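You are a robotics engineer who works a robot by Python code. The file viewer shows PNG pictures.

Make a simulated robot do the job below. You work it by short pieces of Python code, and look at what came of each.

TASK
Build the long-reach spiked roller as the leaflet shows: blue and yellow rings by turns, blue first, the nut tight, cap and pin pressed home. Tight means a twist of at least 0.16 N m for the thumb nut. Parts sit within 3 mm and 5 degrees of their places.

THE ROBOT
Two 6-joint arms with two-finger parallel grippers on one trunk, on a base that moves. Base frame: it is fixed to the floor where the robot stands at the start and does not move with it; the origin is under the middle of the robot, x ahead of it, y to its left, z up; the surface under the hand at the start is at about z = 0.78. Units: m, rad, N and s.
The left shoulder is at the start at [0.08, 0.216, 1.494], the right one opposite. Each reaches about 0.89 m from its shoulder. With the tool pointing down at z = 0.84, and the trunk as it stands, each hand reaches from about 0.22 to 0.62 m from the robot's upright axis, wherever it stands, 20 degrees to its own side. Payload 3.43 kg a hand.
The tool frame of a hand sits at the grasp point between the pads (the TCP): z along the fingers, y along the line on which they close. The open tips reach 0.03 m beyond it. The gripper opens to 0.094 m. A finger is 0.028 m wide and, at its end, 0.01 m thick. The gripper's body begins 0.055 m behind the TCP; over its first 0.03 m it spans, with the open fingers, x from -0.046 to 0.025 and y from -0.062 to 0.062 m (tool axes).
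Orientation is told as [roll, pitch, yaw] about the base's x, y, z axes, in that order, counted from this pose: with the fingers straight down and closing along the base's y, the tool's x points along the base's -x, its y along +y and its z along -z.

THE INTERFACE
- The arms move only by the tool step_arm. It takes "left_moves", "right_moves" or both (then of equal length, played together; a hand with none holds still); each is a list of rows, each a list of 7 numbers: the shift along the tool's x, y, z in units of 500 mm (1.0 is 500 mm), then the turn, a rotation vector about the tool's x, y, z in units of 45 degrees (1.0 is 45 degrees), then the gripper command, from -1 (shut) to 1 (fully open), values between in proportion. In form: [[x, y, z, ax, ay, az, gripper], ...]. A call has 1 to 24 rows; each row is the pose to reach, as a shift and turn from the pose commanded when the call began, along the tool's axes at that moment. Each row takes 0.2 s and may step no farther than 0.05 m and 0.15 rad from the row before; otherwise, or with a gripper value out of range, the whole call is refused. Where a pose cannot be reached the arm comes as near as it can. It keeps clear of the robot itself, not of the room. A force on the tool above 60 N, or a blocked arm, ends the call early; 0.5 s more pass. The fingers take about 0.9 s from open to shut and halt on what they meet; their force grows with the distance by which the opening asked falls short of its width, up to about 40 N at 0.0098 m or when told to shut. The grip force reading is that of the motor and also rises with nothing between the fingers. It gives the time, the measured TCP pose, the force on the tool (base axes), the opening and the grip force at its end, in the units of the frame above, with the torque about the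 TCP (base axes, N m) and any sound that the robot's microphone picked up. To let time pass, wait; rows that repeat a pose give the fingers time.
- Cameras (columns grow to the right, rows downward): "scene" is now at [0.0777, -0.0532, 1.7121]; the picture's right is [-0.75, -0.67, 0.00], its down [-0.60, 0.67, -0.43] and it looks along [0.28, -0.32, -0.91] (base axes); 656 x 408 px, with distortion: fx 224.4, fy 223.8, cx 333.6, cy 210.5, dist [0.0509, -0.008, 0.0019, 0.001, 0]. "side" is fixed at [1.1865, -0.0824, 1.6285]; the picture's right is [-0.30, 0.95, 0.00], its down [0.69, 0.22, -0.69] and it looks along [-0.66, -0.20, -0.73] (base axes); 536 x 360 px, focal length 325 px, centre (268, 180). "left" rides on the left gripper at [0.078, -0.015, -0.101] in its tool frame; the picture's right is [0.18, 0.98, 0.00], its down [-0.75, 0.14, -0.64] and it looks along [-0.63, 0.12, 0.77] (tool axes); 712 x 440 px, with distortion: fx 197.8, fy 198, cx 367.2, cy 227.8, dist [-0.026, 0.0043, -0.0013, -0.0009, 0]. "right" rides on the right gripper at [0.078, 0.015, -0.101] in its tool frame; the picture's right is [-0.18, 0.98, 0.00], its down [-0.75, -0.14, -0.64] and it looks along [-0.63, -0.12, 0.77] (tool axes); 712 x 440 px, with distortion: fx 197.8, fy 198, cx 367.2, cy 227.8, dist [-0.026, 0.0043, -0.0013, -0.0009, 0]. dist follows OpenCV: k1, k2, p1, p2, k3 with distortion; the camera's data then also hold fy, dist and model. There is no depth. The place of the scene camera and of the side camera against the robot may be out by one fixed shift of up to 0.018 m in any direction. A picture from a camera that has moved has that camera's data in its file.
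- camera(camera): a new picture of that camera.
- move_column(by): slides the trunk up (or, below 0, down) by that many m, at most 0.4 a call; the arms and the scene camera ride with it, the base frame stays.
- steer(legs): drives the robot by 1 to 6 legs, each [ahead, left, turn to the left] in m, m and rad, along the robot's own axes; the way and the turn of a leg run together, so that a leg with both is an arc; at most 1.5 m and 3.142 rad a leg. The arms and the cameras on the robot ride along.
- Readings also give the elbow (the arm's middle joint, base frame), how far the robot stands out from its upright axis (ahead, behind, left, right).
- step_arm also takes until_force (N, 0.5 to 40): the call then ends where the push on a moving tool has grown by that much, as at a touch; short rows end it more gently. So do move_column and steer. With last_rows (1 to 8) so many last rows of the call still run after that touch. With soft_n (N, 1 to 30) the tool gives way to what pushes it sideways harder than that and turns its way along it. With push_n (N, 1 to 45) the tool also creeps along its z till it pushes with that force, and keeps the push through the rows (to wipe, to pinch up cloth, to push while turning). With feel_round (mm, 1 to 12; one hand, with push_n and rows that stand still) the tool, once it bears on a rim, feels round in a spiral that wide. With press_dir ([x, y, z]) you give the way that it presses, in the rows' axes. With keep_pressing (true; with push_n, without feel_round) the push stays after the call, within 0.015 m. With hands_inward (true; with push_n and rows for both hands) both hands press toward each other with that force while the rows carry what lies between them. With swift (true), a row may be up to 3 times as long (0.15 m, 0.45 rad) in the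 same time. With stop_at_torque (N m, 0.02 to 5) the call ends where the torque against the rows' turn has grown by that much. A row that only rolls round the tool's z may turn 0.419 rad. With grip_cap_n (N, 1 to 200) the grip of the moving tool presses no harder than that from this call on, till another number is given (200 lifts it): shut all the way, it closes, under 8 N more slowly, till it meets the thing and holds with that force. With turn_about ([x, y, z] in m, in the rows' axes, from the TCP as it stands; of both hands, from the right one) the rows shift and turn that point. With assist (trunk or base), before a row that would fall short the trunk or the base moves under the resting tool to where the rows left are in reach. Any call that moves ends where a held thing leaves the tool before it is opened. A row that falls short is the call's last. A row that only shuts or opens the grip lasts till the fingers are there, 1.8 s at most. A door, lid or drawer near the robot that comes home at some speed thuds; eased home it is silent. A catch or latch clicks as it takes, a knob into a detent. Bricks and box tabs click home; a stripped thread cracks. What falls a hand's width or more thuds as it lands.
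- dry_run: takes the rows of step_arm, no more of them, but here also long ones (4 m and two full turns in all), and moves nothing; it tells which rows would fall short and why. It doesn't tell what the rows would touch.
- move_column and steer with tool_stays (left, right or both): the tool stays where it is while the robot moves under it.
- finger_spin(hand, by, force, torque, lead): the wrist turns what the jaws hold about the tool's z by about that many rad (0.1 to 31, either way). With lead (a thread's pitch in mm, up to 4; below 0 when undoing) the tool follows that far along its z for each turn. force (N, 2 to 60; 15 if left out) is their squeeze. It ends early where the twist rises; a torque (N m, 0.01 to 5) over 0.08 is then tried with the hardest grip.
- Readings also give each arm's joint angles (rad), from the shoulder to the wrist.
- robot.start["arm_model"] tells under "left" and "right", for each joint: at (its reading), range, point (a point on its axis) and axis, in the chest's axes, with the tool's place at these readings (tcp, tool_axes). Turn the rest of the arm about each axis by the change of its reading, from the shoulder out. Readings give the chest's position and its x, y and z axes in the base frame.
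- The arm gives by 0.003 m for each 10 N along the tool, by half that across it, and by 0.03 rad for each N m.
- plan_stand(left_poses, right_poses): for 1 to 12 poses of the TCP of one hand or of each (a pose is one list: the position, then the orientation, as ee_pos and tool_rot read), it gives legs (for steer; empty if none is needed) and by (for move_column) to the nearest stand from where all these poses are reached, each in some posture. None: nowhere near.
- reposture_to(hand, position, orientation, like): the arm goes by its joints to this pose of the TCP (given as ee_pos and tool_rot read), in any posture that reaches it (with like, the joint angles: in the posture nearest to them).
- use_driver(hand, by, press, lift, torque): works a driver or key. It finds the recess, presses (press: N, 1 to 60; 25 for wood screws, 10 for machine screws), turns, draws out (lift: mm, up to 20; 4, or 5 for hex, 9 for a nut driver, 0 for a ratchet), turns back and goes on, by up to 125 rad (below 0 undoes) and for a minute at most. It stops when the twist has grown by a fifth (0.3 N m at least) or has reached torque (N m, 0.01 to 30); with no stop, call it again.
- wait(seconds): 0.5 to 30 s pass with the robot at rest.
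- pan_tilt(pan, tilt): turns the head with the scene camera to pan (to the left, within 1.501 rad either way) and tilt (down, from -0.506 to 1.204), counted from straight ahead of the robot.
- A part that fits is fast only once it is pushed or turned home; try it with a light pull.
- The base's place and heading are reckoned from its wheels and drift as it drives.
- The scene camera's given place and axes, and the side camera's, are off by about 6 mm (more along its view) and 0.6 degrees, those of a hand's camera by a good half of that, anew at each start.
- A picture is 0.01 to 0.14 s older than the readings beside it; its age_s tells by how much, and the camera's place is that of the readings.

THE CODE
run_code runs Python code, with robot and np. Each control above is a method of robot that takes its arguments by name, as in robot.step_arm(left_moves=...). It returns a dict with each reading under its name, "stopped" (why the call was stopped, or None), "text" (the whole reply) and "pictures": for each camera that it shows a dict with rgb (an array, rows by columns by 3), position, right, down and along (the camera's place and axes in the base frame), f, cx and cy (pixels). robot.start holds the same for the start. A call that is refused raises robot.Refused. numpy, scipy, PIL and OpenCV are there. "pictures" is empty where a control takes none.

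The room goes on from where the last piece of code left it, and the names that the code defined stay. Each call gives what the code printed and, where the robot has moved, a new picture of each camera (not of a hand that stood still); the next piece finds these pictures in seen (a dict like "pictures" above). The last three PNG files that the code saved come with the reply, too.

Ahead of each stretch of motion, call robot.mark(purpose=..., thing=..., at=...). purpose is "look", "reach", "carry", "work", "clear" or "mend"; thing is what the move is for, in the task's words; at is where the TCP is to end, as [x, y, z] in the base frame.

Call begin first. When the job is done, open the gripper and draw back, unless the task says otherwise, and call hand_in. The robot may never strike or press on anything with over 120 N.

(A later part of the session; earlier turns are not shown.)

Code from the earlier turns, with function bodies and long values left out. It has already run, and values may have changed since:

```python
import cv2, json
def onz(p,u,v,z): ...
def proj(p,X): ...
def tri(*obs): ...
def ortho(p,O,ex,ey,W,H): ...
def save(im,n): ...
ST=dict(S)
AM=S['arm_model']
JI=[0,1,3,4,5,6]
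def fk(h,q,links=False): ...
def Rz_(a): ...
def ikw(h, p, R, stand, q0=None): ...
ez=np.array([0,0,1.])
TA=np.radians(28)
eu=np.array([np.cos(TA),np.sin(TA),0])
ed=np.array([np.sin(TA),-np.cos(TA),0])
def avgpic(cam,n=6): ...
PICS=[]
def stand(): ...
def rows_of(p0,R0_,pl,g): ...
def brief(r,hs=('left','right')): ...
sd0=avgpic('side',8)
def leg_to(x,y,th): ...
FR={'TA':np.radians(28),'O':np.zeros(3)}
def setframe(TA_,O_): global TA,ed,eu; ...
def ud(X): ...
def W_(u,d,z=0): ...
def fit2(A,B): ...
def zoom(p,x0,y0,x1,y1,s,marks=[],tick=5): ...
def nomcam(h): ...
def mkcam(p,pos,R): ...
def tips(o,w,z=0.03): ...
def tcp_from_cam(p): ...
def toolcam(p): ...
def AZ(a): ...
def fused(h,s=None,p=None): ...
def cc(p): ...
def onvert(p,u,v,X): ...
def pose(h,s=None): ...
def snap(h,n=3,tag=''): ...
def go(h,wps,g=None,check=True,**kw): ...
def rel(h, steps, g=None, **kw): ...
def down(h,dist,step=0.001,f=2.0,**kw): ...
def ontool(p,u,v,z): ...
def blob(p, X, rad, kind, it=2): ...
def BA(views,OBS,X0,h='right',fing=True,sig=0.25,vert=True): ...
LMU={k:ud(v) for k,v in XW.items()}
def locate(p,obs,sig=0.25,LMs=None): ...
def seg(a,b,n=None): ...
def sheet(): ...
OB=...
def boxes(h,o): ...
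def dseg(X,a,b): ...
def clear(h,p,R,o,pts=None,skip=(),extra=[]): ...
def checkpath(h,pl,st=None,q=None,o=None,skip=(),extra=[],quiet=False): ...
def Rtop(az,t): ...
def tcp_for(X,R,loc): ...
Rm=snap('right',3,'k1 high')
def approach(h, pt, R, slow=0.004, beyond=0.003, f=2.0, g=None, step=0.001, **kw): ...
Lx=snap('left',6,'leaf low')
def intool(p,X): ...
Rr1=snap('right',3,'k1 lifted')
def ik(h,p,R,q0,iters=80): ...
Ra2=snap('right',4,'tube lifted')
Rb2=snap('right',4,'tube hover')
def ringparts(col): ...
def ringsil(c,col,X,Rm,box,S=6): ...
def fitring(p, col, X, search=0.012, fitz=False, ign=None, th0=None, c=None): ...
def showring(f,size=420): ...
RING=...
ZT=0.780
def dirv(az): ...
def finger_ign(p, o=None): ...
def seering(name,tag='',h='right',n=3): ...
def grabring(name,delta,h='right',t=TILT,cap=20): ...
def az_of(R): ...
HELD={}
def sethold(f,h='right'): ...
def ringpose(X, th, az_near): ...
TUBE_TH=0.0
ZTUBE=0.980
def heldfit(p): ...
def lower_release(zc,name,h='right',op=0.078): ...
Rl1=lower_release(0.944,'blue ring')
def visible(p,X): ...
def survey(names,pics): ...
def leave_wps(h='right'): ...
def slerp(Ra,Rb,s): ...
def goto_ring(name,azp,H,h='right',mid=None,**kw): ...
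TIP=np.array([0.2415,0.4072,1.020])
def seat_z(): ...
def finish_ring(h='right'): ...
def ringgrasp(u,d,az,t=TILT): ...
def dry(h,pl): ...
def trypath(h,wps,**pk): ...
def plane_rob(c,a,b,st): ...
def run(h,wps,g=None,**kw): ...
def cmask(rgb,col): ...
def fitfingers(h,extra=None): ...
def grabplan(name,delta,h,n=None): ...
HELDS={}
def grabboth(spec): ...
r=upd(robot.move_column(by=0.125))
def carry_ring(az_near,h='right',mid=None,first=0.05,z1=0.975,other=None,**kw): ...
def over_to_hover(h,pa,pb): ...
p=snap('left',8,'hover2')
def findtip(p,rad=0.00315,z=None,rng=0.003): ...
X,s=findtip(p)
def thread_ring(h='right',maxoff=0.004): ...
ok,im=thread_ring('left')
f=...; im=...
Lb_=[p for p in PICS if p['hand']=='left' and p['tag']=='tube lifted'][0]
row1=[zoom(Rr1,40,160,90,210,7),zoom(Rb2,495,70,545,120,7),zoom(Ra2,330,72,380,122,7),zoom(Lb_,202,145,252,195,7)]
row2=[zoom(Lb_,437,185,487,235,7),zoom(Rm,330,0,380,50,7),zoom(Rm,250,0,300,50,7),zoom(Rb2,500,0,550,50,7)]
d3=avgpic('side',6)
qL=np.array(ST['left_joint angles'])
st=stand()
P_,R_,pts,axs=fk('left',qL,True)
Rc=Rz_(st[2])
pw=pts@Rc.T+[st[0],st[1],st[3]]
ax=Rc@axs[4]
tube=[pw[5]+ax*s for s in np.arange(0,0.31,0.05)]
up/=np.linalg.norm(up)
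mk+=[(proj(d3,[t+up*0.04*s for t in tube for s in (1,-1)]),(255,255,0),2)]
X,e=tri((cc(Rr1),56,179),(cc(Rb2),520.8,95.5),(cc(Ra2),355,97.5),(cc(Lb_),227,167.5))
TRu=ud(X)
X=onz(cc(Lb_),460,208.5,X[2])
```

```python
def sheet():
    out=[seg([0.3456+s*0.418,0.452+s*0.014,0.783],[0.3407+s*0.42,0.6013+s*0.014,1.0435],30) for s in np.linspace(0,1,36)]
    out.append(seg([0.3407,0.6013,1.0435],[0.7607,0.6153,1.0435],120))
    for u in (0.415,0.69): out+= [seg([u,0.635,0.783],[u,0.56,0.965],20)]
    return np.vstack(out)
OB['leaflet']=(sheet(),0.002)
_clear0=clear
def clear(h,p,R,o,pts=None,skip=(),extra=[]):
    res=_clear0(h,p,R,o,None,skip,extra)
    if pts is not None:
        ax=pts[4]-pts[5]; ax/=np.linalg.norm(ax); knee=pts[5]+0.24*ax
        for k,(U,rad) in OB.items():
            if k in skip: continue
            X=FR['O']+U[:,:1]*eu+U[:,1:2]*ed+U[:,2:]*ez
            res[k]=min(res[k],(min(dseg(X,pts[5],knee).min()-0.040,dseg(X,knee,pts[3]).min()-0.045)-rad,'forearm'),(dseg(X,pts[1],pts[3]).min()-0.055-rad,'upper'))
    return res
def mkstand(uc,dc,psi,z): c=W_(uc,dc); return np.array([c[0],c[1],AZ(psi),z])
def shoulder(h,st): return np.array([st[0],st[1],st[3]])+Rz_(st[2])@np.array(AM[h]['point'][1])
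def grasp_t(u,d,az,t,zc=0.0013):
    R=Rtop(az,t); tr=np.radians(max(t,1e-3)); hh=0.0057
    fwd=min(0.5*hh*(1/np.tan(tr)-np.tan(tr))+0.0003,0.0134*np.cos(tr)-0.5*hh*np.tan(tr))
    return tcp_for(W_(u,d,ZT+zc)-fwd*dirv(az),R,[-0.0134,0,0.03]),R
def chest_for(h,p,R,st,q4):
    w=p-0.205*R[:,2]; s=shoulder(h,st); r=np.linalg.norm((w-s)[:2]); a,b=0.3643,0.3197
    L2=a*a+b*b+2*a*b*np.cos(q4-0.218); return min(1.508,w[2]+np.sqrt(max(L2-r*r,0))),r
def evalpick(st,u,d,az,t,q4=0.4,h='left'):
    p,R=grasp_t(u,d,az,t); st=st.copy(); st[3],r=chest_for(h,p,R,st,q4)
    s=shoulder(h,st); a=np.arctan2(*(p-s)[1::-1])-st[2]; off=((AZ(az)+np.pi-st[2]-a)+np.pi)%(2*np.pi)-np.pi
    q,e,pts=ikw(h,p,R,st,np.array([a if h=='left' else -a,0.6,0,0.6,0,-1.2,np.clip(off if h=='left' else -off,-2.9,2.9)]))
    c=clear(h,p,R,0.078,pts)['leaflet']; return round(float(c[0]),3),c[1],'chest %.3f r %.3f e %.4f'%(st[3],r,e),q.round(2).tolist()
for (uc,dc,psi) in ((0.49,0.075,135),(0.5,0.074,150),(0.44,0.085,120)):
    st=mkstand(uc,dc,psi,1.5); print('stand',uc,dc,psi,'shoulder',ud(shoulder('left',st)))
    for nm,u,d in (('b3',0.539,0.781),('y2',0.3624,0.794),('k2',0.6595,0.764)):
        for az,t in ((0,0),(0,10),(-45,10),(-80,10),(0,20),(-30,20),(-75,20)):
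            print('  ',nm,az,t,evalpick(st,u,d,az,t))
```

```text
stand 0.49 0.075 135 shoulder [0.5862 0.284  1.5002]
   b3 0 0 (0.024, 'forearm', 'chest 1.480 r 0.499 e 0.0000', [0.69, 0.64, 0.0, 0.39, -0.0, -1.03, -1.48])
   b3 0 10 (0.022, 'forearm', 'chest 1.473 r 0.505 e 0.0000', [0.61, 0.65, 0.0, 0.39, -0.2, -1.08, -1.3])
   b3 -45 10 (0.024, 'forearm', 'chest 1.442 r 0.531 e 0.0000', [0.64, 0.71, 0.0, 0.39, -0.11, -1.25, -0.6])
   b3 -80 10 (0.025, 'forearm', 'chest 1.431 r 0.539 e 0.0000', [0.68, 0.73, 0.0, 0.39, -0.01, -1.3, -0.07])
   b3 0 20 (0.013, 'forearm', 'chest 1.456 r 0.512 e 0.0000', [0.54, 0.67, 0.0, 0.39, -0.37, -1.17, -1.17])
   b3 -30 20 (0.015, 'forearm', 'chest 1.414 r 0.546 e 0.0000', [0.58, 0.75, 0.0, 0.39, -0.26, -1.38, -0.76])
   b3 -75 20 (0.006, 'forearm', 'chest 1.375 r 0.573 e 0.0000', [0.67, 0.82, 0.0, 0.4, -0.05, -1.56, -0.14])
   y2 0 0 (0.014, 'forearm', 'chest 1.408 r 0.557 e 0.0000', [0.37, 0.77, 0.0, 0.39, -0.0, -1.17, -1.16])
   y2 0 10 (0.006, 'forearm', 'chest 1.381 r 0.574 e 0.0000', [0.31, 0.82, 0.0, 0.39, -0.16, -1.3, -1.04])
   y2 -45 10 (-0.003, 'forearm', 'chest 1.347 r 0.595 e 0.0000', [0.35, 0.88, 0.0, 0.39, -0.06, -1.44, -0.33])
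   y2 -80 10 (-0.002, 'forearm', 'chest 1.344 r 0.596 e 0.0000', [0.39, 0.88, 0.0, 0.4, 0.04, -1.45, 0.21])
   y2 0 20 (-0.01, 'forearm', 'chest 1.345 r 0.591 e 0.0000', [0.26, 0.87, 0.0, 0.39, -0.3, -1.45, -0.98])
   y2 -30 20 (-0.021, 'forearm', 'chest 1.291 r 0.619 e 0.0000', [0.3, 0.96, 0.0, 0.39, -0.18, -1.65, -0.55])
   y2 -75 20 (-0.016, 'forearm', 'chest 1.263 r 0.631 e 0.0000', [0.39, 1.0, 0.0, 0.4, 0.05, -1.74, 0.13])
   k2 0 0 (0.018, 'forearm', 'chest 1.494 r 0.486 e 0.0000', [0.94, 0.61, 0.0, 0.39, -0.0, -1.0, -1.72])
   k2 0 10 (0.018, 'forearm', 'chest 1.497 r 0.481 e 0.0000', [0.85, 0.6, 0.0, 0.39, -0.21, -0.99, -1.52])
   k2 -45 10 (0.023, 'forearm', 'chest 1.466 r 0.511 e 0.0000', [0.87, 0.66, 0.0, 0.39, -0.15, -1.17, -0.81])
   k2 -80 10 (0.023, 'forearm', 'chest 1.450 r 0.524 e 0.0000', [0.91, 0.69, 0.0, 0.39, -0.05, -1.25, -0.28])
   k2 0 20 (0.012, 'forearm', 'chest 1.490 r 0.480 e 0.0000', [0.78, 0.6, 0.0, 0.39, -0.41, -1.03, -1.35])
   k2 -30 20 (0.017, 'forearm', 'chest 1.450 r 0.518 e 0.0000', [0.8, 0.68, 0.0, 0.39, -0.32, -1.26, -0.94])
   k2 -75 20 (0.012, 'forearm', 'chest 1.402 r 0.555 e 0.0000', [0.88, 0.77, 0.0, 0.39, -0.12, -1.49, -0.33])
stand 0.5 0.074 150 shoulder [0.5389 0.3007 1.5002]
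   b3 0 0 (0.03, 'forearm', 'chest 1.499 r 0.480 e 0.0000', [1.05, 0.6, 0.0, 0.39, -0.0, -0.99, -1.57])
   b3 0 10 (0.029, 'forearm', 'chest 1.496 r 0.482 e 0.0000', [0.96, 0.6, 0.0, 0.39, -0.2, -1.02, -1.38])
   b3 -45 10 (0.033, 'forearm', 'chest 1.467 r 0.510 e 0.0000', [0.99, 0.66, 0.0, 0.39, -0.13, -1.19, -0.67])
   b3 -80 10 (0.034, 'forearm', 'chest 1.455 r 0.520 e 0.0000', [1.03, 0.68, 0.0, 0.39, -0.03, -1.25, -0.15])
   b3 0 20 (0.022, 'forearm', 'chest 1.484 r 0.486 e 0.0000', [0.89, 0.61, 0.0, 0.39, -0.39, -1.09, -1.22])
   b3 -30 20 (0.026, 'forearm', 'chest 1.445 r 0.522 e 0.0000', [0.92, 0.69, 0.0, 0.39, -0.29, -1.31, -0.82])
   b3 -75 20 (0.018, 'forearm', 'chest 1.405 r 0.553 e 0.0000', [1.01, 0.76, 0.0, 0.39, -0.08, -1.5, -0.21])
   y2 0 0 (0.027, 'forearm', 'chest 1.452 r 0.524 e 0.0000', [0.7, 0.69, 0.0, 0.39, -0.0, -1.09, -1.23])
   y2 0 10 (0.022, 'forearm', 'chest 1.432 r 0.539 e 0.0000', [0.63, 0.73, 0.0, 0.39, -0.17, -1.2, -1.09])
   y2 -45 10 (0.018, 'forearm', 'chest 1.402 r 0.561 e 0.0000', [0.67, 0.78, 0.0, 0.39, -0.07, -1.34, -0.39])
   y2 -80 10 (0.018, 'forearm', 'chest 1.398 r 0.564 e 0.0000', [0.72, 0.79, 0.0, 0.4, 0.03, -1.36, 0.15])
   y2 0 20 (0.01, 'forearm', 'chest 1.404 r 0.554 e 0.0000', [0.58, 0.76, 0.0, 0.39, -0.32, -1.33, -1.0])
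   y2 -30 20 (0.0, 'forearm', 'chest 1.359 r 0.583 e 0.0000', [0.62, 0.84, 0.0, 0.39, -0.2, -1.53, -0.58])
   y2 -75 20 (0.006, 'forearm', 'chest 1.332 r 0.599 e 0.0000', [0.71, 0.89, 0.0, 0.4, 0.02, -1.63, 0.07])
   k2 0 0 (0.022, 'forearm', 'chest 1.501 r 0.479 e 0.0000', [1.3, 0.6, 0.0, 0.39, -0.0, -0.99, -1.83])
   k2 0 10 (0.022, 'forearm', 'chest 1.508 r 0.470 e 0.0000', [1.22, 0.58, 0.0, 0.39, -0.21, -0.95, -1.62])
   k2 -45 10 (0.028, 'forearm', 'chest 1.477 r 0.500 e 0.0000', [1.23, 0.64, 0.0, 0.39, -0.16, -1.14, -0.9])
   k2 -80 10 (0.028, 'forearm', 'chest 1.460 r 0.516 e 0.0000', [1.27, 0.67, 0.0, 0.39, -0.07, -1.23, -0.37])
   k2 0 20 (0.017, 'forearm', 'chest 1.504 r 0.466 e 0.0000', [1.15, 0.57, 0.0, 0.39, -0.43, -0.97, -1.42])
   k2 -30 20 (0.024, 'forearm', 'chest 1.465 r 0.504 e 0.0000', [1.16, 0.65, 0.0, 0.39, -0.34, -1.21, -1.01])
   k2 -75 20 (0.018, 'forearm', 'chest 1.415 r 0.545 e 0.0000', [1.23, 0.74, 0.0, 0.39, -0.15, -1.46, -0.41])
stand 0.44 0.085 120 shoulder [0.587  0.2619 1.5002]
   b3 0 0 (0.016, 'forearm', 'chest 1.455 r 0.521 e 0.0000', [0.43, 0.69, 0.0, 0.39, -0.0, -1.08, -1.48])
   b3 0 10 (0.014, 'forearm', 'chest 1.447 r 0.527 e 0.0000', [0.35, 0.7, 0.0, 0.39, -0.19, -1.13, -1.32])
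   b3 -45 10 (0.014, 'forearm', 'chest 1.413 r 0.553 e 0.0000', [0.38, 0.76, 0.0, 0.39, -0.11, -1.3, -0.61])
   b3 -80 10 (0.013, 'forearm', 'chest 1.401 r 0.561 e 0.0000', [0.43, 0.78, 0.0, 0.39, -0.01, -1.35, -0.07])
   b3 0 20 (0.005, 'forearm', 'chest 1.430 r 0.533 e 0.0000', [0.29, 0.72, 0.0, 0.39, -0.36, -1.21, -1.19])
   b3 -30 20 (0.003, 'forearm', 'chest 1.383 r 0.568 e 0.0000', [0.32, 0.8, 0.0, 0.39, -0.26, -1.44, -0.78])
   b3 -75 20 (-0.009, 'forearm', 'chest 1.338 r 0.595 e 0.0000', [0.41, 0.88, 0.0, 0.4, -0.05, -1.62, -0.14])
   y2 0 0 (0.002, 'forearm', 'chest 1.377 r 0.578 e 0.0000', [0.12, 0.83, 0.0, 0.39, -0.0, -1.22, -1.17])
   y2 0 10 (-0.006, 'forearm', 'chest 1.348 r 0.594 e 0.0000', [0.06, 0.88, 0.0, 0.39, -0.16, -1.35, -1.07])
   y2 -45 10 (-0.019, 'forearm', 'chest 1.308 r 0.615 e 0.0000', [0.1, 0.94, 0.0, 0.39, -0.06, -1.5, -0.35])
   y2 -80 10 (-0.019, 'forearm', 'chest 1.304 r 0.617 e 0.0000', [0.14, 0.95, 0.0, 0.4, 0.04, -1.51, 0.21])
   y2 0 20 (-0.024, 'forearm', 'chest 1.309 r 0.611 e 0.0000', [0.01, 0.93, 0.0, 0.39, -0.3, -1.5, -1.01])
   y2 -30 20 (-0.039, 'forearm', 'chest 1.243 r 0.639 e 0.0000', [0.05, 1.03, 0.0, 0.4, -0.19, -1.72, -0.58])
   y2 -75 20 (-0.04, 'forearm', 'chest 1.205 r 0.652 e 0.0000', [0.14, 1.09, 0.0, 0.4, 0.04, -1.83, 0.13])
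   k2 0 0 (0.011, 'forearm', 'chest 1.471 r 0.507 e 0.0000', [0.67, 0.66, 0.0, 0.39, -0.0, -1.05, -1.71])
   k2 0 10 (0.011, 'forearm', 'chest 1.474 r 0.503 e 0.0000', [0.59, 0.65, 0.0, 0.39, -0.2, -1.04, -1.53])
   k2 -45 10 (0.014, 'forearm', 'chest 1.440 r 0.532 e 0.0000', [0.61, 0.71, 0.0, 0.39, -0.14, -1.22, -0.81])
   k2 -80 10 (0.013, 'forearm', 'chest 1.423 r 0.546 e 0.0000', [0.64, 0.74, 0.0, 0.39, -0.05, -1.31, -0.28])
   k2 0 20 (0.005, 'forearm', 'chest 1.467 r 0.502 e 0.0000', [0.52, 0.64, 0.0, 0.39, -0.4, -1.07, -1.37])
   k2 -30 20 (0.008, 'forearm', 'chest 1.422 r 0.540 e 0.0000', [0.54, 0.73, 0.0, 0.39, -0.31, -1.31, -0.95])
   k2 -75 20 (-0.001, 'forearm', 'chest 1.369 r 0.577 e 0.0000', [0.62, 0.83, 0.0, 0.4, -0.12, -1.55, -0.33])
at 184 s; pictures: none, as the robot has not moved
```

```python
import inspect
print(OB); print(LMU); print(HELD,HELDS); print(RING); print(FR,TA); print(stand()); 
for h in ('left','right'):
    P_,R_=pose(h); print(h,ud(P_),az_of(R_),np.round(ST[h+'_joints'],2) if h+'_joints' in ST else None)
print(list(ST.keys()))
```

```text
,
       [0.1894, 0.4078, 0.9125],
       [0.1894, 0.4078, 0.9179],
       [0.1894, 0.4078, 0.9232],
       [0.1894, 0.4078, 0.9286],
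       [0.1894, 0.4078, 0.9339],
       [0.1894, 0.4078, 0.9393],
       [0.1894, 0.4078, 0.9446],
       [0.1894, 0.4078, 0.95  ]]), 0.006), 'bar': (array([[ 0.19  ,  0.408 ,  0.908 ],
       [ 0.1849,  0.408 ,  0.908 ],
       [ 0.1798,  0.408 ,  0.908 ],
       [ 0.1747,  0.408 ,  0.908 ],
       [ 0.1696,  0.408 ,  0.908 ],
       [ 0.1645,  0.408 ,  0.908 ],
       [ 0.1594,  0.408 ,  0.908 ],
       [ 0.1543,  0.408 ,  0.908 ],
       [ 0.1492,  0.408 ,  0.908 ],
       [ 0.1441,  0.408 ,  0.908 ],
       [ 0.139 ,  0.408 ,  0.908 ],
       [ 0.1339,  0.408 ,  0.908 ],
       [ 0.1288,  0.408 ,  0.908 ],
       [ 0.1237,  0.408 ,  0.908 ],
       [ 0.1186,  0.408 ,  0.908 ],
       [ 0.1135,  0.408 ,  0.908 ],
       [ 0.1084,  0.408 ,  0.908 ],
       [ 0.1033,  0.408 ,  0.908 ],
       [ 0.0982,  0.408 ,  0.908 ],
       [ 0.0931,  0.408 ,  0.908 ],
       [ 0.088 ,  0.408 ,  0.908 ],
       [ 0.0829,  0.408 ,  0.908 ],
       [ 0.0778,  0.408 ,  0.908 ],
       [ 0.0727,  0.408 ,  0.908 ],
       [ 0.0676,  0.408 ,  0.908 ],
       [ 0.0625,  0.408 ,  0.908 ],
       [ 0.0575,  0.408 ,  0.908 ],
       [ 0.0524,  0.408 ,  0.908 ],
       [ 0.0473,  0.408 ,  0.908 ],
       [ 0.0422,  0.408 ,  0.908 ],
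       [ 0.0371,  0.408 ,  0.908 ],
       [ 0.032 ,  0.408 ,  0.908 ],
       [ 0.0269,  0.408 ,  0.908 ],
       [ 0.0218,  0.408 ,  0.908 ],
       [ 0.0167,  0.408 ,  0.908 ],
       [ 0.0116,  0.408 ,  0.908 ],
       [ 0.0065,  0.408 ,  0.908 ],
       [ 0.0014,  0.408 ,  0.908 ],
       [-0.0037,  0.408 ,  0.908 ],
       [-0.0088,  0.408 ,  0.908 ],
       [-0.0139,  0.408 ,  0.908 ],
       [-0.019 ,  0.408 ,  0.908 ],
       [-0.0241,  0.408 ,  0.908 ],
       [-0.0292,  0.408 ,  0.908 ],
       [-0.0343,  0.408 ,  0.908 ],
       [-0.0394,  0.408 ,  0.908 ],
       [-0.0445,  0.408 ,  0.908 ],
       [-0.0496,  0.408 ,  0.908 ],
       [-0.0547,  0.408 ,  0.908 ],
       [-0.0598,  0.408 ,  0.908 ],
       [-0.0649,  0.408 ,  0.908 ],
       [-0.07  ,  0.408 ,  0.908 ]]), 0.008), 'pin': (array([[-0.008,  0.6  ,  0.79 ],
       [-0.008,  0.6  ,  0.797],
       [-0.008,  0.6  ,  0.804],
       [-0.008,  0.6  ,  0.811],
       [-0.008,  0.6  ,  0.818],
       [-0.008,  0.6  ,  0.825]]), 0.02), 'cap': (array([[0.182, 0.611, 0.79 ],
       [0.182, 0.611, 0.797]]), 0.008), 'guard': (array([[0.47  , 0.26  , 0.795 ],
       [0.47  , 0.2652, 0.795 ],
       [0.47  , 0.2704, 0.795 ],
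       [0.47  , 0.2756, 0.795 ],
       [0.47  , 0.2808, 0.795 ],
       [0.47  , 0.286 , 0.795 ],
       [0.47  , 0.2913, 0.795 ],
       [0.47  , 0.2965, 0.795 ],
       [0.47  , 0.3017, 0.795 ],
       [0.47  , 0.3069, 0.795 ],
       [0.47  , 0.3121, 0.795 ],
       [0.47  , 0.3173, 0.795 ],
       [0.47  , 0.3225, 0.795 ],
       [0.47  , 0.3277, 0.795 ],
       [0.47  , 0.3329, 0.795 ],
       [0.47  , 0.3381, 0.795 ],
       [0.47  , 0.3433, 0.795 ],
       [0.47  , 0.3485, 0.795 ],
       [0.47  , 0.3538, 0.795 ],
       [0.47  , 0.359 , 0.795 ],
       [0.47  , 0.3642, 0.795 ],
       [0.47  , 0.3694, 0.795 ],
       [0.47  , 0.3746, 0.795 ],
       [0.47  , 0.3798, 0.795 ],
       [0.47  , 0.385 , 0.795 ]]), 0.035), 'handle': (array([[ 0.085 ,  0.505 ,  0.792 ],
       [ 0.0798,  0.505 ,  0.792 ],
       [ 0.0745,  0.505 ,  0.792 ],
       [ 0.0693,  0.505 ,  0.792 ],
       [ 0.064 ,  0.505 ,  0.792 ],
       [ 0.0588,  0.505 ,  0.792 ],
       [ 0.0535,  0.505 ,  0.792 ],
       [ 0.0483,  0.505 ,  0.792 ],
       [ 0.043 ,  0.505 ,  0.792 ],
       [ 0.0377,  0.505 ,  0.792 ],
       [ 0.0325,  0.505 ,  0.792 ],
       [ 0.0272,  0.505 ,  0.792 ],
       [ 0.022 ,  0.505 ,  0.792 ],
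       [ 0.0168,  0.505 ,  0.792 ],
       [ 0.0115,  0.505 ,  0.792 ],
       [ 0.0062,  0.505 ,  0.792 ],
       [ 0.001 ,  0.505 ,  0.792 ],
       [-0.0043,  0.505 ,  0.792 ],
       [-0.0095,  0.505 ,  0.792 ],
       [-0.0148,  0.505 ,  0.792 ],
       [-0.02  ,  0.505 ,  0.792 ]]), 0.018), 'peg': (array([[0.2628, 0.597 , 0.79  ],
       [0.2628, 0.597 , 0.7983],
       [0.2628, 0.597 , 0.8067],
       [0.2628, 0.597 , 0.815 ]]), 0.004), 'tube': (array([[0.2418, 0.4074, 0.84  ],
       [0.2418, 0.4074, 0.8453],
       [0.2418, 0.4074, 0.8506],
       [0.2418, 0.4074, 0.8558],
       [0.2418, 0.4074, 0.8611],
       [0.2418, 0.4074, 0.8664],
       [0.2418, 0.4074, 0.8717],
       [0.2418, 0.4074, 0.877 ],
       [0.2418, 0.4074, 0.8822],
       [0.2418, 0.4074, 0.8875],
       [0.2418, 0.4074, 0.8928],
       [0.2418, 0.4074, 0.8981],
       [0.2418, 0.4074, 0.9034],
       [0.2418, 0.4074, 0.9086],
       [0.2418, 0.4074, 0.9139],
       [0.2418, 0.4074, 0.9192],
       [0.2418, 0.4074, 0.9245],
       [0.2418, 0.4074, 0.9298],
       [0.2418, 0.4074, 0.935 ],
       [0.2418, 0.4074, 0.9403],
       [0.2418, 0.4074, 0.9456],
       [0.2418, 0.4074, 0.9509],
       [0.2418, 0.4074, 0.9562],
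       [0.2418, 0.4074, 0.9614],
       [0.2418, 0.4074, 0.9667],
       [0.2418, 0.4074, 0.972 ]]), 0.0113), 'rings': (array([[0.2418, 0.4074, 0.85  ],
       [0.2418, 0.4074, 0.8567],
       [0.2418, 0.4074, 0.8633],
       [0.2418, 0.4074, 0.87  ]]), 0.029)}
{'collar': array([0.2415, 0.4073, 0.827 ]), 'nut': array([0.082 , 0.5951, 0.7982]), 'post': array([0.1894, 0.4078, 0.9535]), 's1': array([0.1669, 0.4458, 0.7899]), 's2': array([0.1662, 0.3698, 0.7904]), 's3': array([0.2619, 0.445 , 0.7902]), 'tip': array([0.2418, 0.4074, 1.0191]), 'wA': array([0.1422, 0.5995, 0.7883]), 'wB': array([0.191 , 0.5782, 0.7763])}
{'col': 'b', 'c': array([-0.0023,  0.0001,  0.0271]), 'R': array([[ 0.6644, -0.6608,  0.3492],
       [-0.7047, -0.7095, -0.0016],
       [ 0.2488, -0.2451, -0.937 ]]), 'h': 'left'} {'left': {'col': 'b', 'c': array([-0.0023,  0.0001,  0.0271]), 'R': array([[ 0.6644, -0.6608,  0.3492],
       [-0.7047, -0.7095, -0.0016],
       [ 0.2488, -0.2451, -0.937 ]]), 'h': 'left'}, 'right': {'col': 'y', 'c': array([-0.0052, -0.0002,  0.0276]), 'R': array([[ 0.9408, -0.0029,  0.339 ],
       [-0.0024, -1.    , -0.0018],
       [ 0.339 ,  0.0009, -0.9408]]), 'h': 'right'}}
{'y2': ('y', 0.3624, 0.794, -33.0), 'b3': ('b', 0.539, 0.781, 29.0), 'b2': ('b', np.float64(0.17150378160963153), np.float64(0.7107599845521775), np.float64(0.8954590991147815)), 'y1': ('y', 0.3347, 0.342, 18.9), 'y5': ('y', np.float64(-0.13730333338786735), np.float64(0.6318601578827424), np.float64(-1.6310647777750482)), 'b1': ('b', np.float64(0.6178612230901708), np.float64(0.3301851786534706), np.float64(-33.30838080745696)), 'b4': ('b', -0.206, 0.336, 43.0), 'b5': ('b', np.float64(-0.30612943754111394), np.float64(0.5379862164387054), np.float64(15.038184111442561)), 'y4': ('y', np.float64(-0.23582468247747715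), np.float64(0.635171535154866), np.float64(8.360709609791247)), 'y3': ('y', np.float64(-0.19449455984642433), np.float64(0.48923170646147796), np.float64(-8.193076539018971))}
{'TA': np.float64(0.4806651514374632), 'O': array([-0.001,  0.001,  0.   ])} 0.4806651514374632
[-0.0728 -0.0246 -0.3966  1.4718]
left [0.2362 0.4022 0.9698] 45.271037360630096 None
right [-0.1979  0.4909  0.9399] -8.131846870162391 None
['stopped', 'text', 'time', 'left_ee_pos', 'left_tool_rot', 'left_wrist_force', 'left_torque', 'left_opening', 'left_finger_force', 'left_joint angles', 'left_elbow', 'right_ee_pos', 'right_tool_rot', 'right_wrist_force', 'right_torque', 'right_opening', 'right_finger_force', 'right_joint angles', 'right_elbow', 'trunk travel left (down, up)', 'robot x, y, heading', 'stands out', 'chest position', 'chest axes', 'head pan, tilt', 'pictures', 'arm_model', "left joints allow a turn about the tool's z of", "right joints allow a turn about the tool's z of", 'stopped in row 10 (right hand)', 'left_mean force', 'right_mean force', 'stopped in row 6 (right hand)', 'heard', 'stopped in row 2 (right hand)', 'stopped in row 3 (right hand)', 'stopped in row 12 (right hand)']
at 184 s; pictures: none, as the robot has not moved
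```

```python
s_=avgpic('scene',3); d_=avgpic('side',3)
save(cv2.resize(s_['rgb'].astype(np.uint8),None,fx=2,fy=2,interpolation=cv2.INTER_CUBIC),'scene.png')
save(cv2.resize(d_['rgb'].astype(np.uint8),None,fx=2.4,fy=2.4,interpolation=cv2.INTER_CUBIC),'side.png')
```

```text
at 184 s; pictures: scene.png, side.png
```

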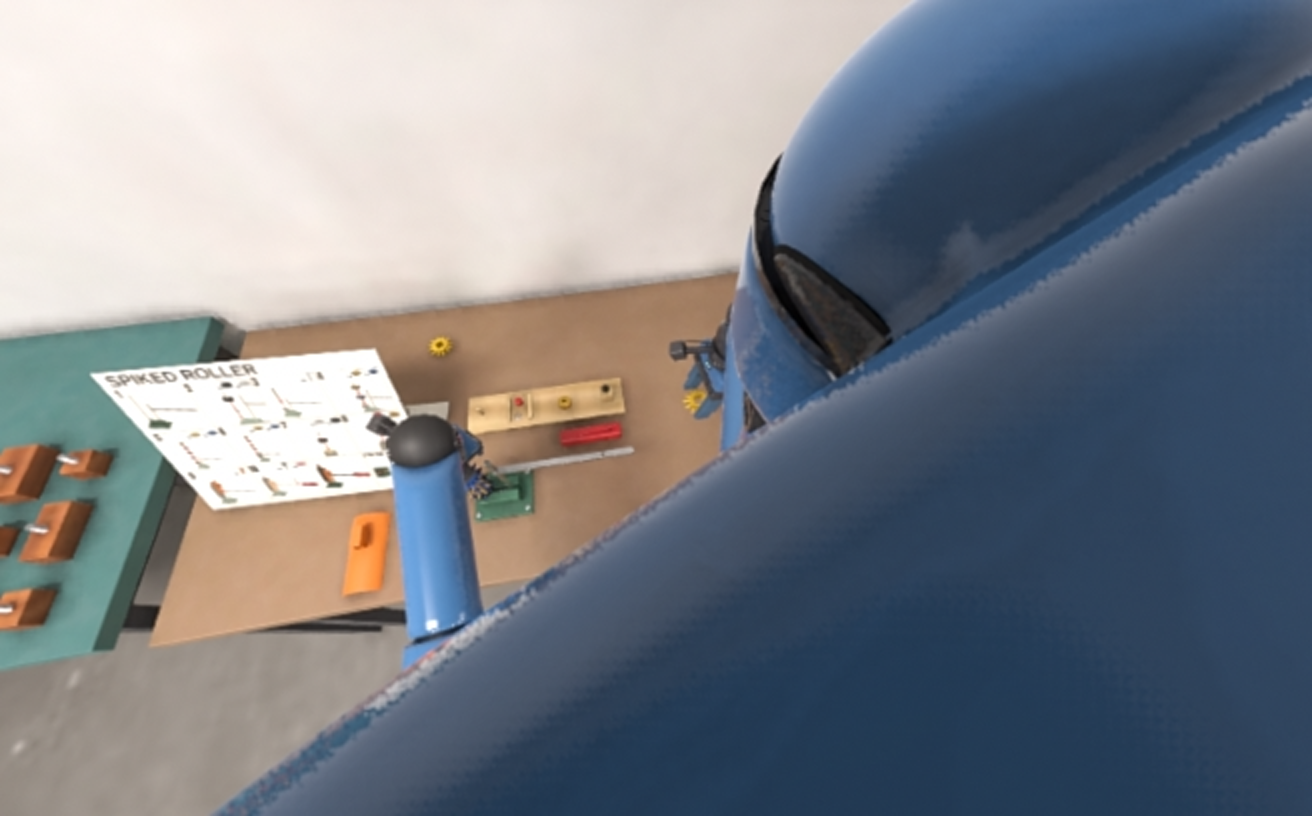

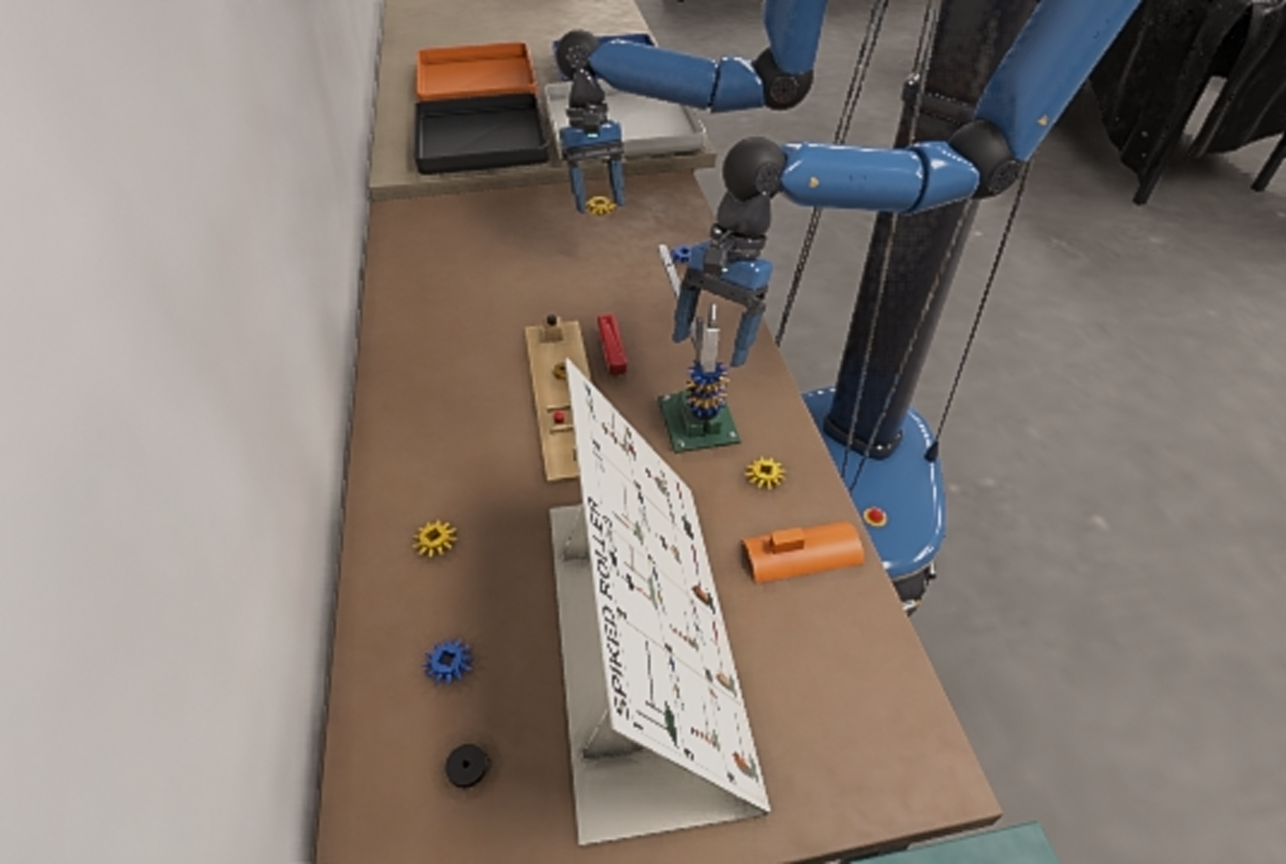

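```python
def set_rings(n):
    OB['rings']=(np.array([[0.2418,0.4074,z] for z in np.arange(0.85,0.8475+0.014*(n-1)+0.001,0.005)]),0.029)
set_rings(5)
print(np.array(AM['left']['range']),JI); print(np.array(AM['right']['range']))
print(boxes('left',0.078))
st=stand()
for azp in (18.9,48.9,78.9,108.9,138.9):
    pg,Rg_=ringgrasp(0.3347,0.342,azp); q=np.array(ST['left_joint angles']); out={}
    for H in (0.15,0.1,0.05,0):
        q,e,pts=ikw('left',pg+[0,0,H],Rg_,st,q)
        for k,v in clear('left',pg+[0,0,H],Rg_,0.078,pts).items(): out[k]=min(out.get(k,(9,'')),v)
    print(azp,q.round(2),'%.4f'%e,{k:(round(float(v[0]),3),v[1]) for k,v in out.items() if v[0]<0.06})
rg={h:np.array(AM[h]['range']) for h in ('left','right')}
def evalpose(h,p,R,st,q7s=(0,2,-2)):
    s=shoulder(h,st); a=np.arctan2(*(p-0.205*R[:,2]-s)[1::-1])-st[2]; a=(a+np.pi)%(2*np.pi)-np.pi; res=[]
    for q7 in q7s:
        q,e,pts=ikw(h,p,R,st,np.array([a if h=='left' else -a,0.3,0,1.3,0,-1.2,q7]))
        res.append((round(e,4),-np.minimum(q-rg[h][:,0],rg[h][:,1]-q)[JI].min(),q.round(2).tolist()))
    return sorted(res)[0]
for S in [(0.49,0.075,135),(0.50,0.074,150),(0.5,0.075,142)]:
    for z in (1.508,):
        st2=mkstand(*S,z); print(S,z)
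        for h,azs in (('left',(150,165,180,210)),('right',(45,60,120,135,105))):
            for az in azs:
                for t in (10,20):
                    print('  ',h,az,t,evalpose(h,W_(TIP[0],TIP[1],1.072),Rtop(az,t),st2))
```

```text
[[-1.8675  1.8675]
 [-1.1519  2.1642]
 [ 0.      0.    ]
 [ 0.0349  2.5656]
 [-2.8623  2.8623]
 [-2.0071  2.0071]
 [-3.002   3.002 ]] [0, 1, 3, 4, 5, 6]
[[-1.8675  1.8675]
 [-1.1519  2.1642]
 [ 0.      0.    ]
 [ 0.0349  2.5656]
 [-2.8623  2.8623]
 [-2.0071  2.0071]
 [-3.002   3.002 ]]
[('tip', [0, 0.044, 0.02], [0.014, 0.005, 0.01]), ('finger', [0, 0.047, -0.0225], [0.015, 0.008, 0.0325]), ('tip', [0, -0.044, 0.02], [0.014, 0.005, 0.01]), ('finger', [0, -0.047, -0.0225], [0.015, 0.008, 0.0325]), ('body', [0, 0, -0.07], [0.025, 0.062, 0.015]), ('block', [-0.025, 0, -0.072], [0.022, 0.02, 0.018]), ('blue', [0, 0, -0.09], [0.032, 0.052, 0.02]), ('cam', [0.088, -0.015, -0.113], [0.02, 0.02, 0.018]), ('bracket', [0.055, -0.008, -0.125], [0.03, 0.012, 0.014])]
18.9 [-0.4   0.26  0.    1.03 -0.32 -1.1  -2.08] 0.0000 {'leaflet': (0.057, 'tip'), 'axle': (0.027, 'body'), 'tube': (0.02, 'body'), 'rings': (0.002, 'body')}
48.9 [-0.33  0.18  0.    1.14 -0.14 -0.99 -2.74] 0.0000 {'axle': (0.047, 'body'), 'guard': (0.051, 'tip'), 'tube': (0.04, 'body'), 'rings': (0.022, 'body')}
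78.9 [-0.23  0.17  0.    1.15  0.1  -0.98 -3.  ] 0.0897 {'axle': (0.055, 'finger'), 'guard': (0.045, 'finger'), 'tube': (0.048, 'finger'), 'rings': (0.03, 'finger')}
108.9 [-0.19  0.22  0.    1.1   0.23 -1.06 -3.  ] 0.2111 {'guard': (0.043, 'finger'), 'tube': (0.056, 'cam'), 'rings': (0.046, 'tip')}
138.9 [-0.19  0.26  0.    1.06  0.26 -1.15 -3.  ] 0.3127 {'leaflet': (0.06, 'tip'), 'axle': (0.045, 'cam'), 'guard': (0.051, 'finger'), 'tube': (0.038, 'cam'), 'rings': (0.035, 'cam')}
(0.49, 0.075, 135) 1.508
   left 150 10 (np.float64(0.0), np.float64(-0.04446180045316561), [-0.46, 0.0, 0.0, 2.1, -0.04, -1.93, -2.96])
   left 150 20 (np.float64(0.0), np.float64(-0.05790850663137892), [-0.48, -0.1, 0.0, 2.17, -0.08, -1.73, -2.94])
   left 165 10 (np.float64(0.0114), np.float64(-0.0), [-0.43, 0.0, 0.0, 2.1, 0.02, -1.93, 3.0])
   left 165 20 (np.float64(0.0101), np.float64(-0.0), [-0.42, -0.1, 0.0, 2.18, 0.03, -1.73, 3.0])
   left 180 10 (np.float64(0.0), np.float64(-0.07208407720464316), [-0.41, 0.01, 0.0, 2.09, 0.07, -1.94, 2.79])
   left 180 20 (np.float64(0.0), np.float64(-0.2333228332746633), [-0.36, -0.09, 0.0, 2.16, 0.14, -1.75, 2.77])
   left 210 10 (np.float64(0.0), np.float64(-0.020733759145648678), [-0.36, 0.04, 0.0, 2.06, 0.15, -1.99, 2.27])
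   left 210 20 (np.float64(0.0), np.float64(-0.13572899651587744), [-0.28, -0.02, 0.0, 2.09, 0.31, -1.87, 2.23])
   right 45 10 (np.float64(0.0), np.float64(-0.06516213282004868), [-0.63, 0.2, 0.0, 1.85, 0.15, -1.94, 2.26])
   right 45 20 (np.float64(0.0), np.float64(-0.17131955020006218), [-0.55, 0.14, 0.0, 1.89, 0.31, -1.84, 2.24])
   right 60 10 (np.float64(0.0), np.float64(-0.09193612442416166), [-0.64, 0.19, 0.0, 1.87, 0.11, -1.92, 2.52])
   right 60 20 (np.float64(0.0), np.float64(-0.23163013789409304), [-0.58, 0.11, 0.0, 1.94, 0.23, -1.78, 2.5])
   right 120 10 (np.float64(0.0), np.float64(-0.10624649870875524), [-0.73, 0.18, 0.0, 1.88, -0.08, -1.9, -2.71])
   right 120 20 (np.float64(0.0), np.float64(-0.2651676314718061), [-0.77, 0.09, 0.0, 1.96, -0.17, -1.74, -2.69])
   right 135 10 (np.float64(0.0), np.float64(-0.08481463168523495), [-0.75, 0.19, 0.0, 1.86, -0.13, -1.92, -2.44])
   right 135 20 (np.float64(0.0), np.float64(-0.21528066789484623), [-0.81, 0.12, 0.0, 1.93, -0.26, -1.79, -2.42])
   right 105 10 (np.float64(0.0), np.float64(-0.031385155055467795), [-0.71, 0.17, 0.0, 1.89, -0.03, -1.89, -2.97])
   right 105 20 (np.float64(0.0), np.float64(-0.04043539231719517), [-0.73, 0.07, 0.0, 1.98, -0.07, -1.71, -2.96])
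(0.5, 0.074, 150) 1.508
   left 150 10 (np.float64(0.0), np.float64(-0.04699120664654988), [-0.2, -0.13, 0.0, 2.24, -0.04, -1.93, -2.95])
   left 150 20 (np.float64(0.0), np.float64(-0.06603641548518535), [-0.23, -0.24, 0.0, 2.3, -0.08, -1.72, -2.94])
   left 165 10 (np.float64(0.011), np.float64(-0.0), [-0.17, -0.13, 0.0, 2.24, 0.02, -1.93, 3.0])
   left 165 20 (np.float64(0.0092), np.float64(-0.0), [-0.16, -0.24, 0.0, 2.31, 0.04, -1.71, 3.0])
   left 180 10 (np.float64(0.0), np.float64(-0.06469094956527544), [-0.14, -0.13, 0.0, 2.23, 0.07, -1.94, 2.79])
   left 180 20 (np.float64(0.0), np.float64(-0.2490568649379732), [-0.09, -0.23, 0.0, 2.29, 0.15, -1.74, 2.75])
   left 210 10 (np.float64(0.0), np.float64(-0.0070303246131318), [-0.09, -0.1, 0.0, 2.2, 0.16, -2.0, 2.25])
   left 210 20 (np.float64(0.0), np.float64(-0.12569015380493354), [0.02, -0.16, 0.0, 2.23, 0.32, -1.88, 2.21])
   right 45 10 (np.float64(0.0), np.float64(-0.12313227399367754), [-0.82, 0.36, 0.0, 1.62, 0.16, -1.88, 2.18])
   right 45 20 (np.float64(0.0), np.float64(-0.21142882736145485), [-0.75, 0.3, 0.0, 1.67, 0.32, -1.8, 2.16])
   right 60 10 (np.float64(0.0), np.float64(-0.1485020864765625), [-0.83, 0.34, 0.0, 1.65, 0.12, -1.86, 2.44])
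   right 60 20 (np.float64(0.0), np.float64(-0.26818194316566335), [-0.78, 0.26, 0.0, 1.73, 0.25, -1.74, 2.42])
   right 120 10 (np.float64(0.0), np.float64(-0.17152182115814485), [-0.91, 0.32, 0.0, 1.68, -0.07, -1.84, -2.78])
   right 120 20 (np.float64(0.0), np.float64(-0.23475275040043142), [-0.94, 0.23, 0.0, 1.78, -0.14, -1.69, -2.77])
   right 135 10 (np.float64(0.0), np.float64(-0.15473055639377042), [-0.92, 0.33, 0.0, 1.66, -0.11, -1.85, -2.52])
   right 135 20 (np.float64(0.0), np.float64(-0.28250194279058616), [-0.97, 0.25, 0.0, 1.74, -0.23, -1.72, -2.5])
   right 105 10 (np.float64(0.0091), np.float64(-0.0), [-0.89, 0.31, 0.0, 1.69, -0.02, -1.83, -3.0])
   right 105 20 (np.float64(0.0082), np.float64(-0.0), [-0.89, 0.22, 0.0, 1.8, -0.04, -1.67, -3.0])
(0.5, 0.075, 142) 1.508
   left 150 10 (np.float64(0.0), np.float64(-0.05749532163305382), [-0.35, -0.05, 0.0, 2.15, -0.04, -1.93, -2.94])
   left 150 20 (np.float64(0.0), np.float64(-0.07363023655004541), [-0.38, -0.15, 0.0, 2.22, -0.08, -1.73, -2.93])
   left 165 10 (np.float64(0.0137), np.float64(-0.0), [-0.32, -0.05, 0.0, 2.15, 0.01, -1.93, 3.0])
   left 165 20 (np.float64(0.0125), np.float64(-0.0), [-0.31, -0.15, 0.0, 2.23, 0.03, -1.72, 3.0])
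   left 180 10 (np.float64(0.0), np.float64(-0.0675113790224835), [-0.3, -0.04, 0.0, 2.15, 0.07, -1.94, 2.8])
   left 180 20 (np.float64(0.0), np.float64(-0.22512683776740872), [-0.25, -0.14, 0.0, 2.21, 0.14, -1.75, 2.78])
   left 210 10 (np.float64(0.0), np.float64(-0.01485394299512377), [-0.25, -0.01, 0.0, 2.11, 0.15, -1.99, 2.27])
   left 210 20 (np.float64(0.0), np.float64(-0.1334348825136733), [-0.16, -0.07, 0.0, 2.15, 0.31, -1.87, 2.24])
   right 45 10 (np.float64(0.0), np.float64(-0.08868029459376747), [-0.7, 0.28, 0.0, 1.74, 0.16, -1.92, 2.21])
   right 45 20 (np.float64(0.0), np.float64(-0.18510665748679545), [-0.64, 0.22, 0.0, 1.79, 0.31, -1.82, 2.19])
   right 60 10 (np.float64(0.0), np.float64(-0.11507552736720195), [-0.72, 0.26, 0.0, 1.77, 0.12, -1.89, 2.47])
   right 60 20 (np.float64(0.0), np.float64(-0.24414053511097777), [-0.66, 0.18, 0.0, 1.84, 0.24, -1.76, 2.45])
   right 120 10 (np.float64(0.0), np.float64(-0.13523554739072896), [-0.8, 0.24, 0.0, 1.79, -0.07, -1.87, -2.75])
   right 120 20 (np.float64(0.0), np.float64(-0.2666078173662014), [-0.84, 0.15, 0.0, 1.88, -0.15, -1.72, -2.74])
   right 135 10 (np.float64(0.0), np.float64(-0.11636843637846428), [-0.82, 0.26, 0.0, 1.77, -0.12, -1.89, -2.49])
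   right 135 20 (np.float64(0.0), np.float64(-0.24709020432840978), [-0.87, 0.18, 0.0, 1.84, -0.24, -1.76, -2.47])
   right 105 10 (np.float64(0.003), np.float64(-0.0), [-0.78, 0.24, 0.0, 1.8, -0.02, -1.86, -3.0])
   right 105 20 (np.float64(0.0017), np.float64(-0.0), [-0.79, 0.14, 0.0, 1.9, -0.05, -1.69, -3.0])
at 184 s; pictures: none, as the robot has not moved
```

```python
pg,Rg_=ringgrasp(0.3347,0.342,48.9); p,R=pose('left')
w1=p.copy(); w1[2]=1.02; w2=p+0.2*(pg-p); w2[2]=1.064; w3=p+0.85*(pg-p); w3[2]=1.045; w4=pg+0.008*dirv(-41); w4[2]=0.95
robot.mark(purpose='reach',thing='yellow ring',at=list(pg))
r=run('left',[(w1,R),(w2,R),(w3,Rg_),(w4,Rg_),(pg+[0,0,0.05]+0.002*dirv(-41),Rg_),(pg+[0,0,0.03],Rg_)],mincl=0.008)
brief(r,['left'])
f=seering('y1','hover','left'); save(showring(f,500),'ring.png')
```

```text
left rows 10 err 0.0000 margin [1.27 1.26 0.7  2.64 0.22 0.18] end q [-0.33  0.15  0.    1.28 -0.13 -1.1  -2.75] {'axle': (0.004, 'tip'), 'post': (0.018, 'tip'), 'bar': (0.04, 'tip'), 'tube': (0.027, 'tip'), 'rings': (0.022, 'body')}
Traceback (most recent call last):
  File "code85", line 4, in <module>
    r=run('left',[(w1,R),(w2,R),(w3,Rg_),(w4,Rg_),(pg+[0,0,0.05]+0.002*dirv(-41),Rg_),(pg+[0,0,0.03],Rg_)],mincl=0.008)
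  File "code67", line 5, in run
    pl=_run0(h,wps,dry=True,**pk); t=dry(h,pl)
  File "code47", line 15, in run
    assert em<0.002 and min(v[0] for v in cl.values())>=mincl,'path not ok'
           ^^^^^^^^^^^^^^^^^^^^^^^^^^^^^^^^^^^^^^^^^^^^^^^^^^
AssertionError: path not ok
at 184 s; pictures: none, as the robot has not moved
```

```python
b=-dirv(45)
w1=p+0.003*b; w1[2]=1.025; w2=p+0.08*(pg-p)+0.012*b; w2[2]=1.066; w3=p+0.8*(pg-p)+0.008*b; w3[2]=1.062; w4=pg+0.008*dirv(-41); w4[2]=0.96
r=run('left',[(w1,R),(w2,R),(w3,Rg_),(w4,Rg_),(pg+[0,0,0.05]+0.002*dirv(-41),Rg_),(pg+[0,0,0.03],Rg_)],mincl=0.008,vmax=0.038)
brief(r,['left'])
f=seering('y1','hover','left'); save(showring(f,500),'ring.png')
```

```text
left rows 13 err 0.0000 margin [1.27 1.26 0.65 2.63 0.2  0.18] end q [-0.33  0.15  0.    1.28 -0.13 -1.1  -2.75] {'axle': (0.012, 'tip'), 'post': (0.018, 'tip'), 'bar': (0.04, 'tip'), 'tube': (0.027, 'tip'), 'rings': (0.022, 'body')}
t 186.7 stopped None chest z 1.4718 {}
  left ud [0.3318 0.3384 0.8425] rot [0.002, 0.345, 2.774] F [-0.3, -0.3, -0.5] T [-0.01, 0.02, 0.01] open 0.0776 grip 0.0 q [-0.325, 0.152, 0.0, 1.274, -0.131, -1.101, -2.749]
  >> ["left joints allow a turn about the tool's z of: [0.175, -5.76]"]
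y1 [0.3355 0.3413 0.787 ] 19.35 0.074 tcp [0.3316 0.3388 0.8434]
at 187 s; pictures: scene, left, side, ring.png
```

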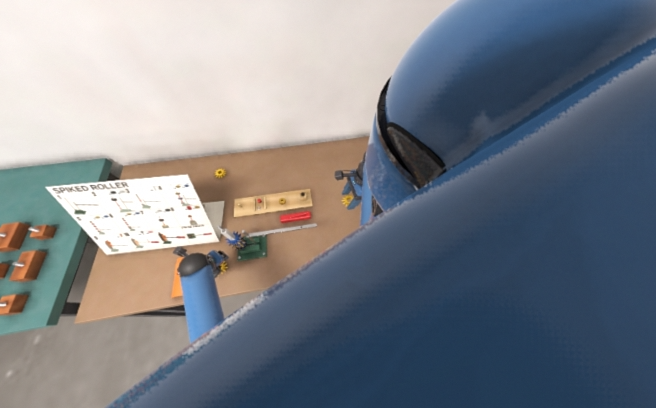

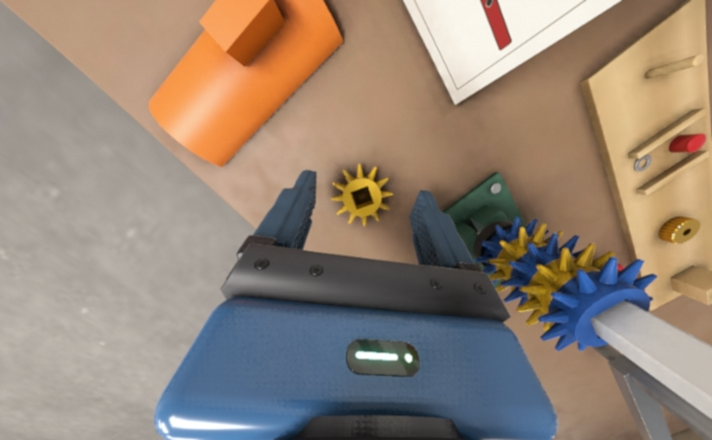

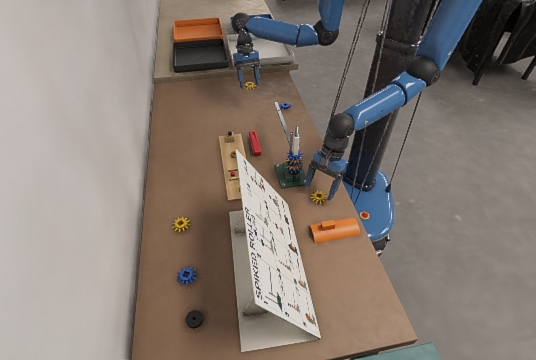

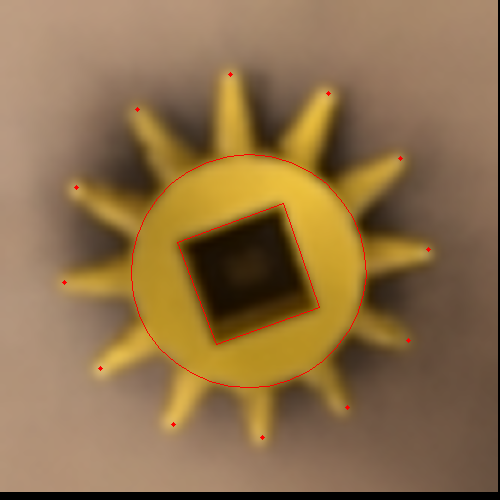

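```python
f,azp=grabring('y1',30,'left'); sethold(f,'left'); HELDS['left']=dict(HELD); save(showring(f,500),'ring.png'); print(azp,HELD)
# floor place of the dark thing behind the robot, as the side camera sees it
for uv in [(470,72),(476,82),(500,80),(455,40)]: print(uv,ud(onz(d_,*uv,0.0)))
```

```text
down: stopped None err [-1.3  0.5  0.8] F [0.1, -0.5, -0.2]
t 189.9 stopped None chest z 1.4718 {}
  left ud [0.3315 0.3368 0.8141] rot [0.003, 0.354, 2.761] F [-0.9, 0.9, -0.8] T [0.0, 0.0, 0.01] open 0.0553 grip 19.2 q [-0.321, 0.168, 0.0, 1.157, -0.136, -0.993, -2.751]
  >> ["left joints allow a turn about the tool's z of: [0.175, -5.76]"]
gripped [0.3351 0.3422 0.787 ] 19.47 0.095 in tool [-0.0034  0.0002  0.0285]
49.34771193051938 {'col': 'y', 'c': array([-0.0034,  0.0002,  0.0285]), 'R': array([[ 0.8127, -0.4684,  0.3465],
       [-0.5001, -0.8659,  0.0026],
       [ 0.2989, -0.1754, -0.938 ]]), 'h': 'left'}
(470, 72) [-1.611  -1.9145  0.    ]
(476, 82) [-1.4248 -1.8558  0.    ]
(500, 80) [-1.4174 -2.1086  0.    ]
(455, 40) [-2.3211 -2.1893  0.    ]
at 190 s; pictures: scene, left, side, ring.png
```

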